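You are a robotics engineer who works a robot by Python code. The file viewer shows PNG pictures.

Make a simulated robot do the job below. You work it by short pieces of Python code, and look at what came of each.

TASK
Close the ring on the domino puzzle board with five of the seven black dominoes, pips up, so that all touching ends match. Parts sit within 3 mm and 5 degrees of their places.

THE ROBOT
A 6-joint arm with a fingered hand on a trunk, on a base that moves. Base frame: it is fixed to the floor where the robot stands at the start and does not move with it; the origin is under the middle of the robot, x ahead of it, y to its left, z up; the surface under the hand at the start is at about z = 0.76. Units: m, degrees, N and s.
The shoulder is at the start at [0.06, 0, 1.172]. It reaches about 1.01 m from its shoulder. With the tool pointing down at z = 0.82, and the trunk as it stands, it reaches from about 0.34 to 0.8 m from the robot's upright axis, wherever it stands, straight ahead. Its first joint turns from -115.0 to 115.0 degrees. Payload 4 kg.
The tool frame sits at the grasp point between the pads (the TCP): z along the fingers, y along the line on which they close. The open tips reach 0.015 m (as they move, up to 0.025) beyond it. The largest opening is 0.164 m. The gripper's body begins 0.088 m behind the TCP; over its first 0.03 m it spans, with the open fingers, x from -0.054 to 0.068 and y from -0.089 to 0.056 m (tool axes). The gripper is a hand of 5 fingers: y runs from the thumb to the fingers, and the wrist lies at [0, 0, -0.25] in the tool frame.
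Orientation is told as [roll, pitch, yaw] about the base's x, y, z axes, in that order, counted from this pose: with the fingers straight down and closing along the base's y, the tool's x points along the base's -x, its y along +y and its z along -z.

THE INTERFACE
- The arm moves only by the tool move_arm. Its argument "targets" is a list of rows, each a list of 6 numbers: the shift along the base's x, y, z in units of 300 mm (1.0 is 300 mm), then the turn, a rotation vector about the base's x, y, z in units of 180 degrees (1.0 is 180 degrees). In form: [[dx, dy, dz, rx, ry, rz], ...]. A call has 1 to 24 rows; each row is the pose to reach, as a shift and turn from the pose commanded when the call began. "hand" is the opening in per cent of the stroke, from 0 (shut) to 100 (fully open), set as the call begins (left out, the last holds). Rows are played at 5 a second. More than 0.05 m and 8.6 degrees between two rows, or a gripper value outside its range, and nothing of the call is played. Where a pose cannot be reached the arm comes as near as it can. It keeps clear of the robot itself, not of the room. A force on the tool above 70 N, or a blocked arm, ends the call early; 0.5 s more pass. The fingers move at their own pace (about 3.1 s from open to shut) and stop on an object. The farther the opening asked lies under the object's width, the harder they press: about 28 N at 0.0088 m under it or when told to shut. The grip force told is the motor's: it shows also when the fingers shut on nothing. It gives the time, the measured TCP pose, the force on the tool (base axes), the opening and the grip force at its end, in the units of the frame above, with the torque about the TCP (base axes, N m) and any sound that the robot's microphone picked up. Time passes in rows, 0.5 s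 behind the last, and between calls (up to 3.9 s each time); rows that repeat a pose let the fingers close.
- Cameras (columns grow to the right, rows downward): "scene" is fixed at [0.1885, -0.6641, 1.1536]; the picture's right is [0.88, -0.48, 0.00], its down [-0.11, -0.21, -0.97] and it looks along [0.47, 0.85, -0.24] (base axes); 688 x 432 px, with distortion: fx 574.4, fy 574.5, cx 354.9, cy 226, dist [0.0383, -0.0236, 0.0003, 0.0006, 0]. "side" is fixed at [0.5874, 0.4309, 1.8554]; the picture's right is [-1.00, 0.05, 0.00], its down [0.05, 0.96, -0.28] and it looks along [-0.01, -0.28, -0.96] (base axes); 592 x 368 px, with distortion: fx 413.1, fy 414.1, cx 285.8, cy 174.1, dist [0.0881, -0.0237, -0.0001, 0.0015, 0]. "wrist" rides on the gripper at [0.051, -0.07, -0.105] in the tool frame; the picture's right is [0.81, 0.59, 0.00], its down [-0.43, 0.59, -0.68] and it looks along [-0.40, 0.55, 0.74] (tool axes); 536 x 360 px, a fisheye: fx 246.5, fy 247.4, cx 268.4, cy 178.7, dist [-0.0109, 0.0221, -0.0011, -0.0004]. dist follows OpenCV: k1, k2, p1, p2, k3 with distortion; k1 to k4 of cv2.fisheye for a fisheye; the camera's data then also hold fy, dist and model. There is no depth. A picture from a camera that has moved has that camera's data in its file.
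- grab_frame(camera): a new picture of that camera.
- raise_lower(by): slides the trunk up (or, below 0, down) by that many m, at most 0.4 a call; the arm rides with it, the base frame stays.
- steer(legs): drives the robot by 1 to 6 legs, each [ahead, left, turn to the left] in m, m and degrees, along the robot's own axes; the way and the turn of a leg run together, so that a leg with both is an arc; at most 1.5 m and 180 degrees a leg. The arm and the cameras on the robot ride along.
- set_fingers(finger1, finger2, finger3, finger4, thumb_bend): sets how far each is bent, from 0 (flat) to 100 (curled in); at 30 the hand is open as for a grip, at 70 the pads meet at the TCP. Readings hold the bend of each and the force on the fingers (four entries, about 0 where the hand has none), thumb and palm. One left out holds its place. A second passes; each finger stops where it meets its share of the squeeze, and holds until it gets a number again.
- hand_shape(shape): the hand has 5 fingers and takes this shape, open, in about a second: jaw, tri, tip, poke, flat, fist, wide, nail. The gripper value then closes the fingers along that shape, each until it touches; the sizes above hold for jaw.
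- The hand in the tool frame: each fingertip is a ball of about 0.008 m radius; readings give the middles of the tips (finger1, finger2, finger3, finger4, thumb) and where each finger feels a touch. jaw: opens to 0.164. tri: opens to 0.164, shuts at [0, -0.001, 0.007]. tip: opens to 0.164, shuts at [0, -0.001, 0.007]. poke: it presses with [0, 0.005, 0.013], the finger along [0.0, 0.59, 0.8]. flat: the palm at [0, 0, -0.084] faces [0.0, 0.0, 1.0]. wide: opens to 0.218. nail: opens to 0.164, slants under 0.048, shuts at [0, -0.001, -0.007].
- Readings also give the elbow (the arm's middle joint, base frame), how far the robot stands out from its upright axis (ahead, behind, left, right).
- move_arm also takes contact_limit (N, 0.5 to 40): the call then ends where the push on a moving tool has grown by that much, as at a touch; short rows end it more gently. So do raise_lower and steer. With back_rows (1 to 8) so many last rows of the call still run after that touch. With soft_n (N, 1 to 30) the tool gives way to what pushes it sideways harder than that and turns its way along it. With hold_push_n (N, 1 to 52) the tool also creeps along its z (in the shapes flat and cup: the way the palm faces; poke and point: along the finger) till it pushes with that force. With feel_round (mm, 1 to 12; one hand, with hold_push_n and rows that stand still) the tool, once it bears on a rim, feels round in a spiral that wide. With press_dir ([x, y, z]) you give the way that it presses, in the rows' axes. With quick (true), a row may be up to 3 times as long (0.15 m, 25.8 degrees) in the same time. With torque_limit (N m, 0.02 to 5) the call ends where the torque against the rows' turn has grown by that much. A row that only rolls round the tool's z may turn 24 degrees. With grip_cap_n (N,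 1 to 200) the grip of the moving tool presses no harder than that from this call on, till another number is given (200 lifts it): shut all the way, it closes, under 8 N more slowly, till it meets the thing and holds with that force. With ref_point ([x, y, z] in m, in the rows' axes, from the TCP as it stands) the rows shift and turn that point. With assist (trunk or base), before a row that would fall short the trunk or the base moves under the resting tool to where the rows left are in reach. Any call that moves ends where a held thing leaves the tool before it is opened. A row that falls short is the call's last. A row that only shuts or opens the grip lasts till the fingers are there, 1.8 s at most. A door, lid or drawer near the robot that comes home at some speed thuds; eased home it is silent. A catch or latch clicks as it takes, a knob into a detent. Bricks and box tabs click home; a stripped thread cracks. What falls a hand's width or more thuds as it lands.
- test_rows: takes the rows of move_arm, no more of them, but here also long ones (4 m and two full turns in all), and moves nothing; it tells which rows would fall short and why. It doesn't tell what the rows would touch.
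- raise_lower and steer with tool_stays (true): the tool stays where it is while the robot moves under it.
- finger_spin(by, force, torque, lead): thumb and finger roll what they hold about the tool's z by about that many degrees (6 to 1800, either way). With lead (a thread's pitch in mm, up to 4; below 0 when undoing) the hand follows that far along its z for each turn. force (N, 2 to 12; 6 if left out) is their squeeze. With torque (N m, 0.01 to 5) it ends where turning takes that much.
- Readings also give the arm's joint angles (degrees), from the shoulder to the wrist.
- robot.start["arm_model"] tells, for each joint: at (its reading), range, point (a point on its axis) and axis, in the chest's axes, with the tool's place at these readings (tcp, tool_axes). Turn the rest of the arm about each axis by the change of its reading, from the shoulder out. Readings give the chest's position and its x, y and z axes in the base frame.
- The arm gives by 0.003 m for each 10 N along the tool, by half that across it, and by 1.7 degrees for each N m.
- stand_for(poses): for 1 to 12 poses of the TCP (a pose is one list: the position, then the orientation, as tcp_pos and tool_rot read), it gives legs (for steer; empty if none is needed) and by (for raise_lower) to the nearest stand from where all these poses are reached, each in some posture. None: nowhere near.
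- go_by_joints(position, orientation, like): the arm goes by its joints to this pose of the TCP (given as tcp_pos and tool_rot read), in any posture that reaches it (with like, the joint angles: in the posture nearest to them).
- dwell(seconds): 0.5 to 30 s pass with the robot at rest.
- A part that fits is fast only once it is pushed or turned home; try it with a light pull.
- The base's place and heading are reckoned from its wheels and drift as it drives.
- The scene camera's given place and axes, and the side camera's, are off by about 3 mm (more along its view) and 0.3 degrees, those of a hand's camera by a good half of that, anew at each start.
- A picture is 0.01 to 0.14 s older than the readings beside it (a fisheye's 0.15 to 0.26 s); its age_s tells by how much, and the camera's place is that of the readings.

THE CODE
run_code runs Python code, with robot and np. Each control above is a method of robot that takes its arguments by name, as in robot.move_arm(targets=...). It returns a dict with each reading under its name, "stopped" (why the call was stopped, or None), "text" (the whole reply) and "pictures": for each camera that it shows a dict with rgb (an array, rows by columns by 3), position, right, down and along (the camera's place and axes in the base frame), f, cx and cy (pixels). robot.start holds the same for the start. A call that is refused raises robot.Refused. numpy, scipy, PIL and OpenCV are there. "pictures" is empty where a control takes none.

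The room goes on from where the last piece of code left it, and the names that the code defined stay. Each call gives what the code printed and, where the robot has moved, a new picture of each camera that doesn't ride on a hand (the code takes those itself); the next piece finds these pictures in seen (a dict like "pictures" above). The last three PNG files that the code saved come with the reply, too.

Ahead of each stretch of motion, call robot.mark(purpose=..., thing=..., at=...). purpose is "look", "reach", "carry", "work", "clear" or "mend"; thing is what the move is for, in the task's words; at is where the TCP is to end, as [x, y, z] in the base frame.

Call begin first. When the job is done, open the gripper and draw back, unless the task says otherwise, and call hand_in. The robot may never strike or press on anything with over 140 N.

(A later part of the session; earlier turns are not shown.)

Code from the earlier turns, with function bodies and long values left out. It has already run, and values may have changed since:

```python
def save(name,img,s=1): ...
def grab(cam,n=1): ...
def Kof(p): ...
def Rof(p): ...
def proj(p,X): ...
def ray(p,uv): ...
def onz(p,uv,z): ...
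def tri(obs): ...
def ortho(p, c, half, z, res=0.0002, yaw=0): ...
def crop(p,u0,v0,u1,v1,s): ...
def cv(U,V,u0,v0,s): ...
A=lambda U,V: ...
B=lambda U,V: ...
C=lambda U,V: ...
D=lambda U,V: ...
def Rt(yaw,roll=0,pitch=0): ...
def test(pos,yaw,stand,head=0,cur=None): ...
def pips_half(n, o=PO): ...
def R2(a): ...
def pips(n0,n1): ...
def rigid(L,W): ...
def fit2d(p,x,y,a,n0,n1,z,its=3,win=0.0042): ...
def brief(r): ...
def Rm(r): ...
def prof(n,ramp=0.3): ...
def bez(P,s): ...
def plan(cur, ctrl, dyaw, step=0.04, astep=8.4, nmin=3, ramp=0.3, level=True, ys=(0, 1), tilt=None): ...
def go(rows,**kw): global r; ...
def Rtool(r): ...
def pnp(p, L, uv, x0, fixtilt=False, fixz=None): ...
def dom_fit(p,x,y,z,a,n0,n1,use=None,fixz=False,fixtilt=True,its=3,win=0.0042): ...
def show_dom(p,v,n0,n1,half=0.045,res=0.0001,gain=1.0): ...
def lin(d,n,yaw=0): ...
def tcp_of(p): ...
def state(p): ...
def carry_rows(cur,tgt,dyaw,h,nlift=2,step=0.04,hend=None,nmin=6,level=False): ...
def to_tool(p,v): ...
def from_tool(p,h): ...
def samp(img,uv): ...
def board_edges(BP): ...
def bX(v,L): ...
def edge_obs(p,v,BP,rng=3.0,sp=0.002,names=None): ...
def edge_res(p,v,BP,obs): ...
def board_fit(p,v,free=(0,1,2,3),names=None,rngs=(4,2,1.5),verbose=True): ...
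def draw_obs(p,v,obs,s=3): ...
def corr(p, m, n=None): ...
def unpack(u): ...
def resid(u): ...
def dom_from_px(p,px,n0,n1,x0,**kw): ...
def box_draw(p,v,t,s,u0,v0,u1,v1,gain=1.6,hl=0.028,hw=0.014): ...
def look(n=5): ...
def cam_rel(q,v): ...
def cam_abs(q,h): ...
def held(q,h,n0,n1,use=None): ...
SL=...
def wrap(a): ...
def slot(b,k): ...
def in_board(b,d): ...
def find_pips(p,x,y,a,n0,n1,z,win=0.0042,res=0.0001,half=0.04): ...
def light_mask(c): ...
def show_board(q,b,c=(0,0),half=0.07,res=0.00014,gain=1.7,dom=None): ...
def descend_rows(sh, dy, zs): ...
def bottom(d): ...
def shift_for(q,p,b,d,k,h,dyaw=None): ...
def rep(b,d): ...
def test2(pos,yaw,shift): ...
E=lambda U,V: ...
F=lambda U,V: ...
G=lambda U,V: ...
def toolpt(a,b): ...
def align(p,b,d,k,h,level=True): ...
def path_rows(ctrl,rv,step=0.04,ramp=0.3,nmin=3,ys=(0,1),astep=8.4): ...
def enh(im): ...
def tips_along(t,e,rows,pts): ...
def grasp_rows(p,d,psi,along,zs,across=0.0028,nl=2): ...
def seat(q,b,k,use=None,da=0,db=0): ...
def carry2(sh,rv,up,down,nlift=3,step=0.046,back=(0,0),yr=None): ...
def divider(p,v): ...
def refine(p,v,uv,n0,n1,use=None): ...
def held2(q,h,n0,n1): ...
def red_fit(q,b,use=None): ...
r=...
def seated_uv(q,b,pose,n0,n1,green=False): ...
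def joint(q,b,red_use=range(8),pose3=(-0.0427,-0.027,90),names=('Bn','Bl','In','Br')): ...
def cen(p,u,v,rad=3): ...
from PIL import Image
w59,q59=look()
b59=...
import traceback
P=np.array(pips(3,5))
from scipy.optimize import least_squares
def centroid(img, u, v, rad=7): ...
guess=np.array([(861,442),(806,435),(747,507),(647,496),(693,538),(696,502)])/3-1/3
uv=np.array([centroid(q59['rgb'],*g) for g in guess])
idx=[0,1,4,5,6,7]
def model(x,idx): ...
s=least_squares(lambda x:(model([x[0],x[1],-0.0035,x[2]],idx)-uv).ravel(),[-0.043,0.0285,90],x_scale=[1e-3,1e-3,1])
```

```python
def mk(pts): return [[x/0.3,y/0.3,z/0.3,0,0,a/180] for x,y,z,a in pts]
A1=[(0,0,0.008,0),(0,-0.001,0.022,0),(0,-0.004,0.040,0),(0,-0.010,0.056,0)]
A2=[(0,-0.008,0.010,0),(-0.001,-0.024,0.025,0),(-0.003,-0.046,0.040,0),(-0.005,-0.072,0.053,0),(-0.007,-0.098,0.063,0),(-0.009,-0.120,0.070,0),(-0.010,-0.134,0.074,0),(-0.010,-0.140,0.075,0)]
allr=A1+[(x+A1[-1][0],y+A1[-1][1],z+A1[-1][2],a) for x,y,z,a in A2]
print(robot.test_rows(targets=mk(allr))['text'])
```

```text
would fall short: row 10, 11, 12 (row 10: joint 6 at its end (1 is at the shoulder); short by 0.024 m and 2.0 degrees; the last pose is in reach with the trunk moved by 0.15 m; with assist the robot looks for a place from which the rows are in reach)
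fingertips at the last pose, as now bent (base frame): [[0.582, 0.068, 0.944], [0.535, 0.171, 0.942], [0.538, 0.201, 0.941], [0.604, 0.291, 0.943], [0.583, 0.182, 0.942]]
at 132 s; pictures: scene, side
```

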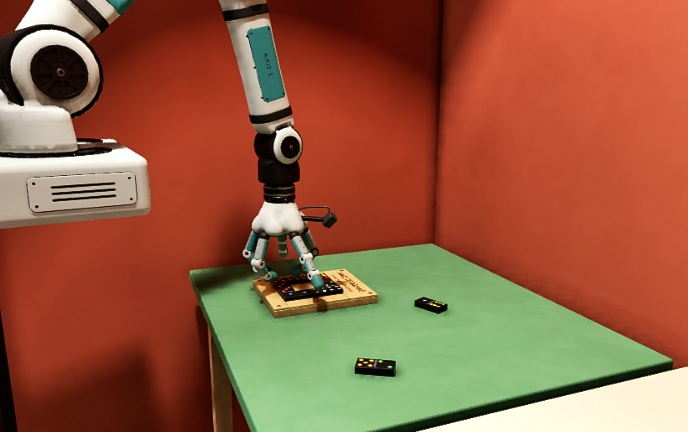

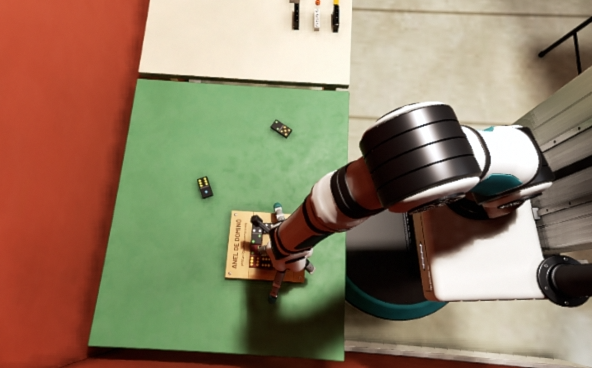

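```python
A1=[(0,0,0.008,0),(0,-0.001,0.022,0),(0,-0.004,0.038,-1),(0,-0.008,0.050,-2)]
A2=[(0,-0.008,0.010,-2),(-0.001,-0.024,0.025,-6),(-0.003,-0.046,0.040,-11),(-0.005,-0.072,0.053,-16),(-0.007,-0.098,0.063,-21),(-0.009,-0.120,0.070,-25),(-0.010,-0.134,0.074,-27),(-0.010,-0.140,0.075,-28)]
allr=A1+[(x+A1[-1][0],y+A1[-1][1],z+A1[-1][2],a+A1[-1][3]) for x,y,z,a in A2]
t=robot.test_rows(targets=mk(allr))['text'];print(t)
if 'would fall short' not in t:
    robot.mark(purpose='clear',thing='domino puzzle board',at=[0.557,0.186,0.927])
    go(mk(A1))
    go(mk(A2),hand=100)
    robot_r=r
    w60,q60=look()
    Image.fromarray(np.clip(w60['rgb'],0,255).astype(np.uint8)).resize((1608,1080),Image.LANCZOS).save('w60.png')
```

```text
every row is in reach
fingertips at the last pose, as now bent (base frame): [[0.521, 0.073, 0.938], [0.531, 0.186, 0.936], [0.549, 0.211, 0.935], [0.651, 0.255, 0.937], [0.578, 0.171, 0.936]]
t 133.6 stop None tcp [0.5677, 0.3276, 0.8526] rot [0.4, -0.1, 82.3] F [-0.1, 0.3, -0.3] w 0.0363 gf 0.1
  bend [0.0, 67.0, 66.0, 0.0, 55.0] ff [0.0, 0.1, 0.0, 0.0, 0.1, 0.1] tips [[0.1128, -0.0358, -0.0106], [0.0148, 0.021, -0.0077], [-0.0157, 0.0222, -0.0068], [-0.1117, -0.0359, -0.0104], [-0.0002, -0.0263, -0.0075]]
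   ['joint angles: [-13.6, 27.1, 0.0, 132.4, 0.9, 20.8, -159.5]', "joints allow a turn about the tool's z of: [330.0, -10.0]"]
t 135.6 stop None tcp [0.5578, 0.185, 0.927] rot [0.4, -0.2, 54.5] F [0.4, -0.1, -0.3] w 0.1487 gf 0.0
  bend [0.0, 32.0, 32.0, 0.0, 34.0] ff [0.1, 0.0, 0.1, 0.0, 0.1, 0.1] tips [[0.1128, -0.0358, -0.0106], [0.0506, 0.0685, 0.0072], [-0.0505, 0.0688, 0.0074], [-0.1117, -0.0359, -0.0104], [-0.0004, -0.0854, 0.0075]]
   ['joint angles: [8.8, 13.0, 0.0, 136.4, 1.0, 30.7, -154.1]', "joints allow a turn about the tool's z of: [320.0, -20.0]"]
at 136 s; pictures: scene, side, w60.png
```

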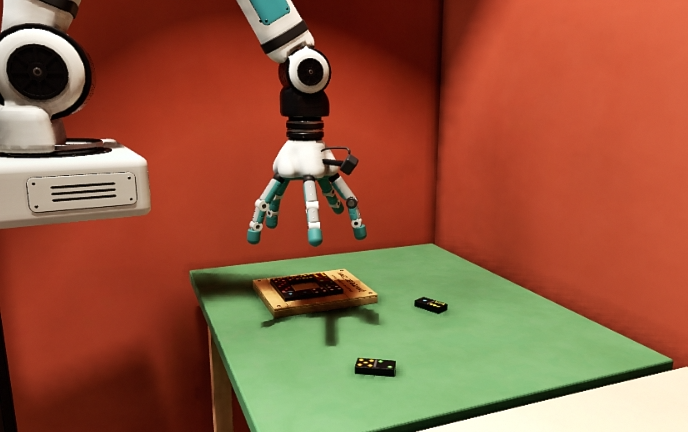

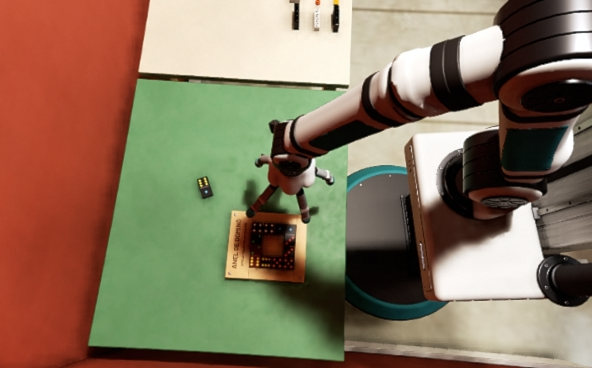

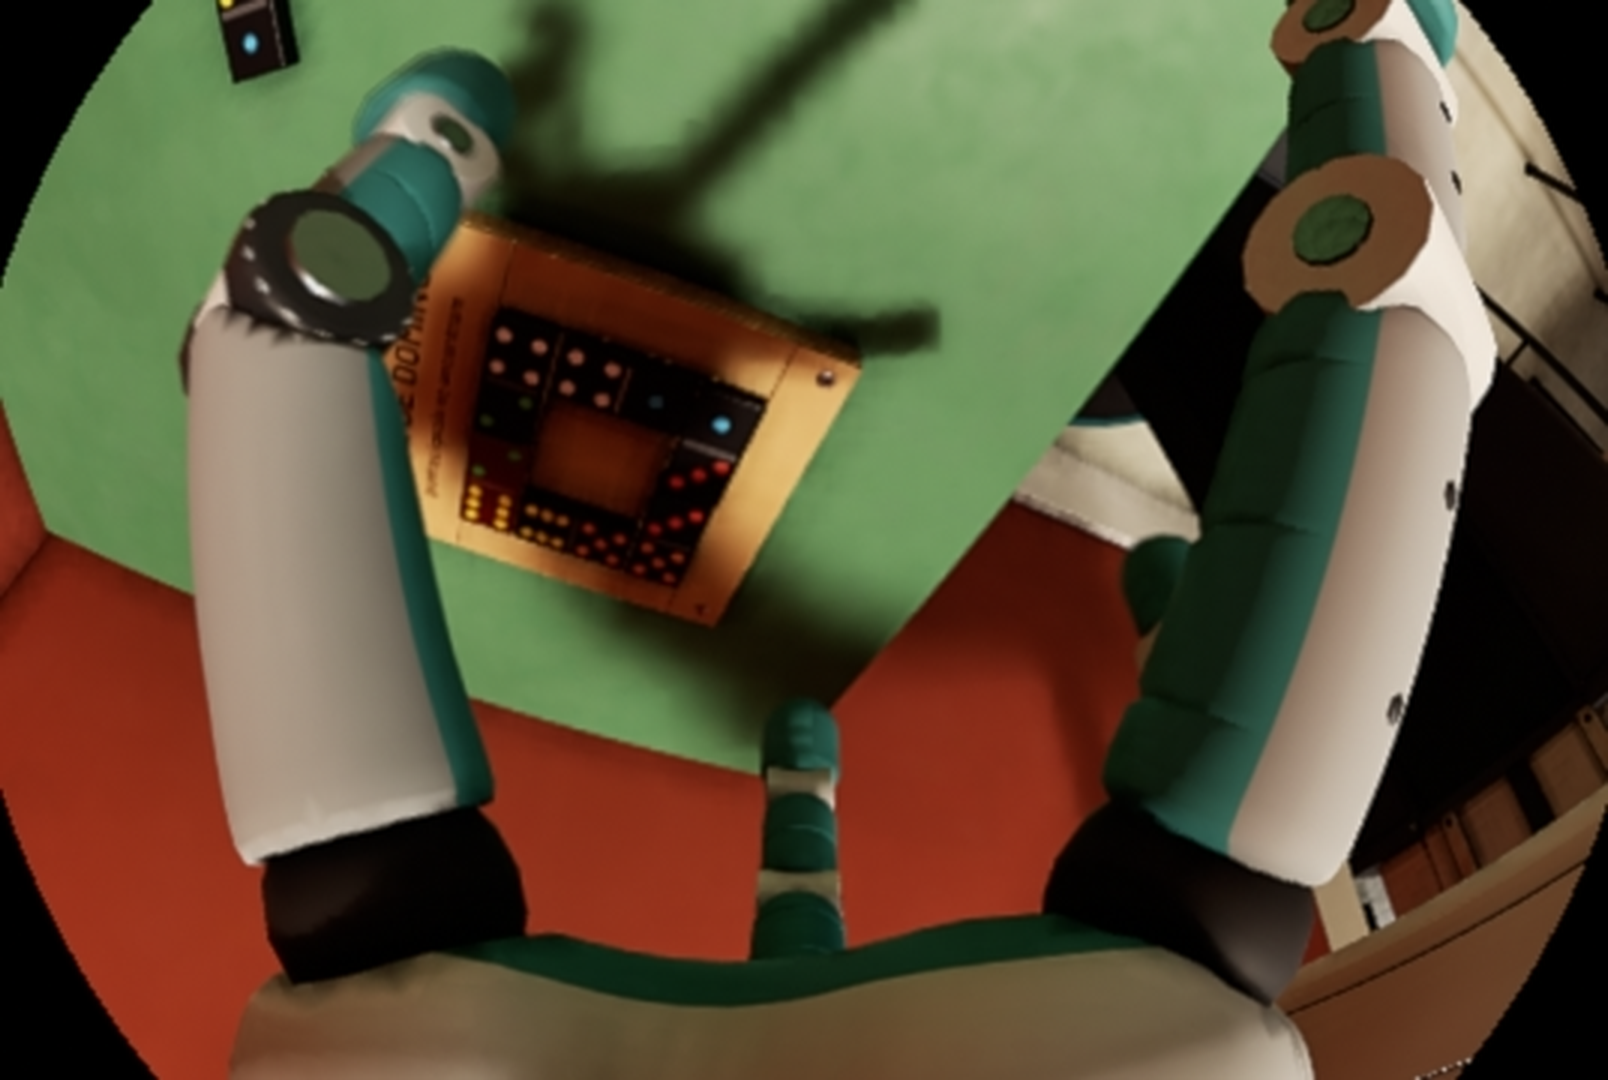

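```python
w61,q61=look(9)
img=q61['rgb'].astype(float)
# nominal layout
lay={'24':(0.0428,-0.0286),'14':(0,-0.0428),'13':(-0.0428,-0.0286),'35':(-0.0428,0.0286),'65':(0,0.0428)}
print(SL)
def rect(q,b,z,half=0.07,res=0.00014):
    n=int(2*half/res)
    g=(np.arange(n)+0.5)*res-half
    Aa,Bb=np.meshgrid(-g,-g,indexing='ij')
    L=np.c_[Aa.ravel(),Bb.ravel(),np.full(Aa.size,z)]
    uv=np.array(proj(q,bX(b,L))).astype(np.float32)
    import cv2
    return cv2.remap(q['rgb'].astype(np.float32),uv[:,0].reshape(n,n),uv[:,1].reshape(n,n),cv2.INTER_CUBIC)
R=rect(q61,b59,0.0088)
Image.fromarray(np.clip(255*(np.clip(R,0,255)/255)**0.6,0,255).astype(np.uint8)).save('rect.png')
sd=grab('side',5)
try:
    save('sidecrop.png',crop(sd,215,200,320,290,9))
except Exception as e: print(e)
```

```text
{'24': (0.0426, -0.0285, -90), '13': (-0.0428, -0.0286, 90), '35': (-0.0428, 0.0283, 90), '14': (-0.0002, -0.0428, 0), '65': (0.0, 0.0427, 180)}
at 136 s; pictures: rect.png, sidecrop.png
```

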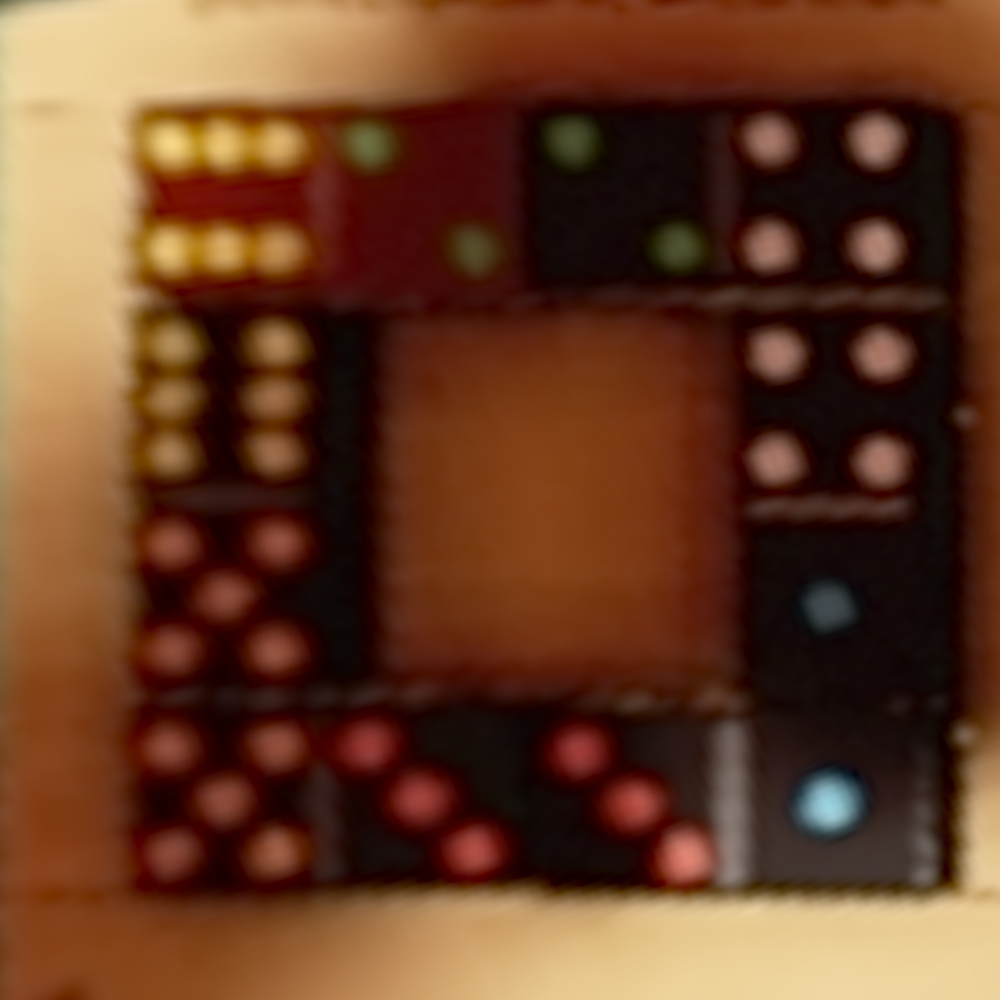

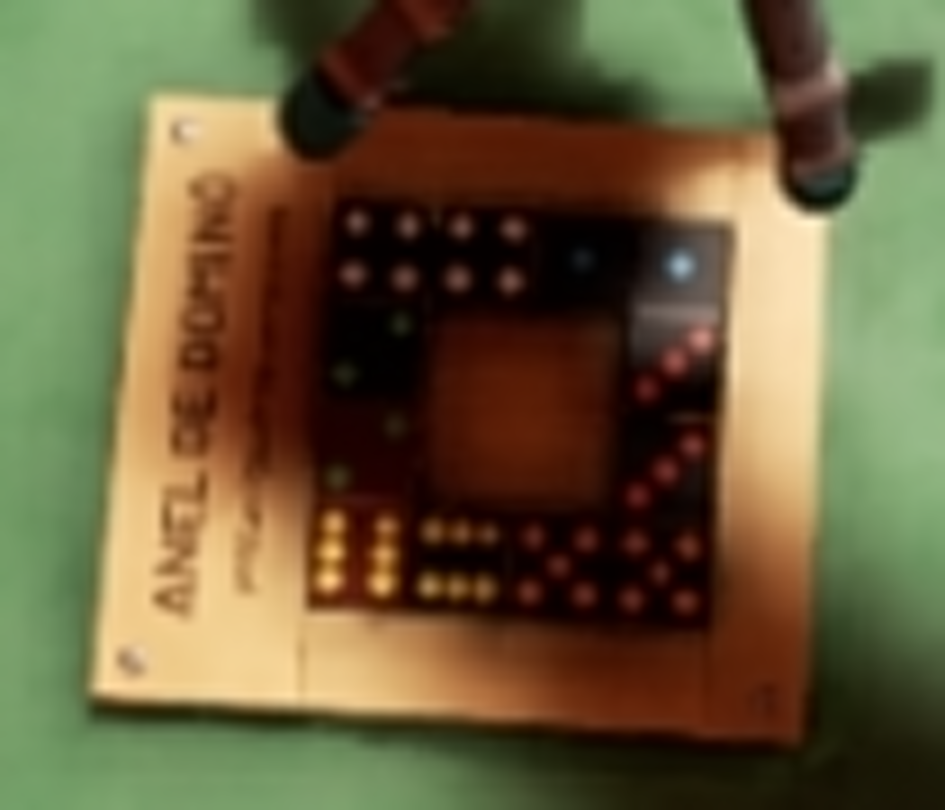

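Request:
hand_in()

```text
Handed in.
```

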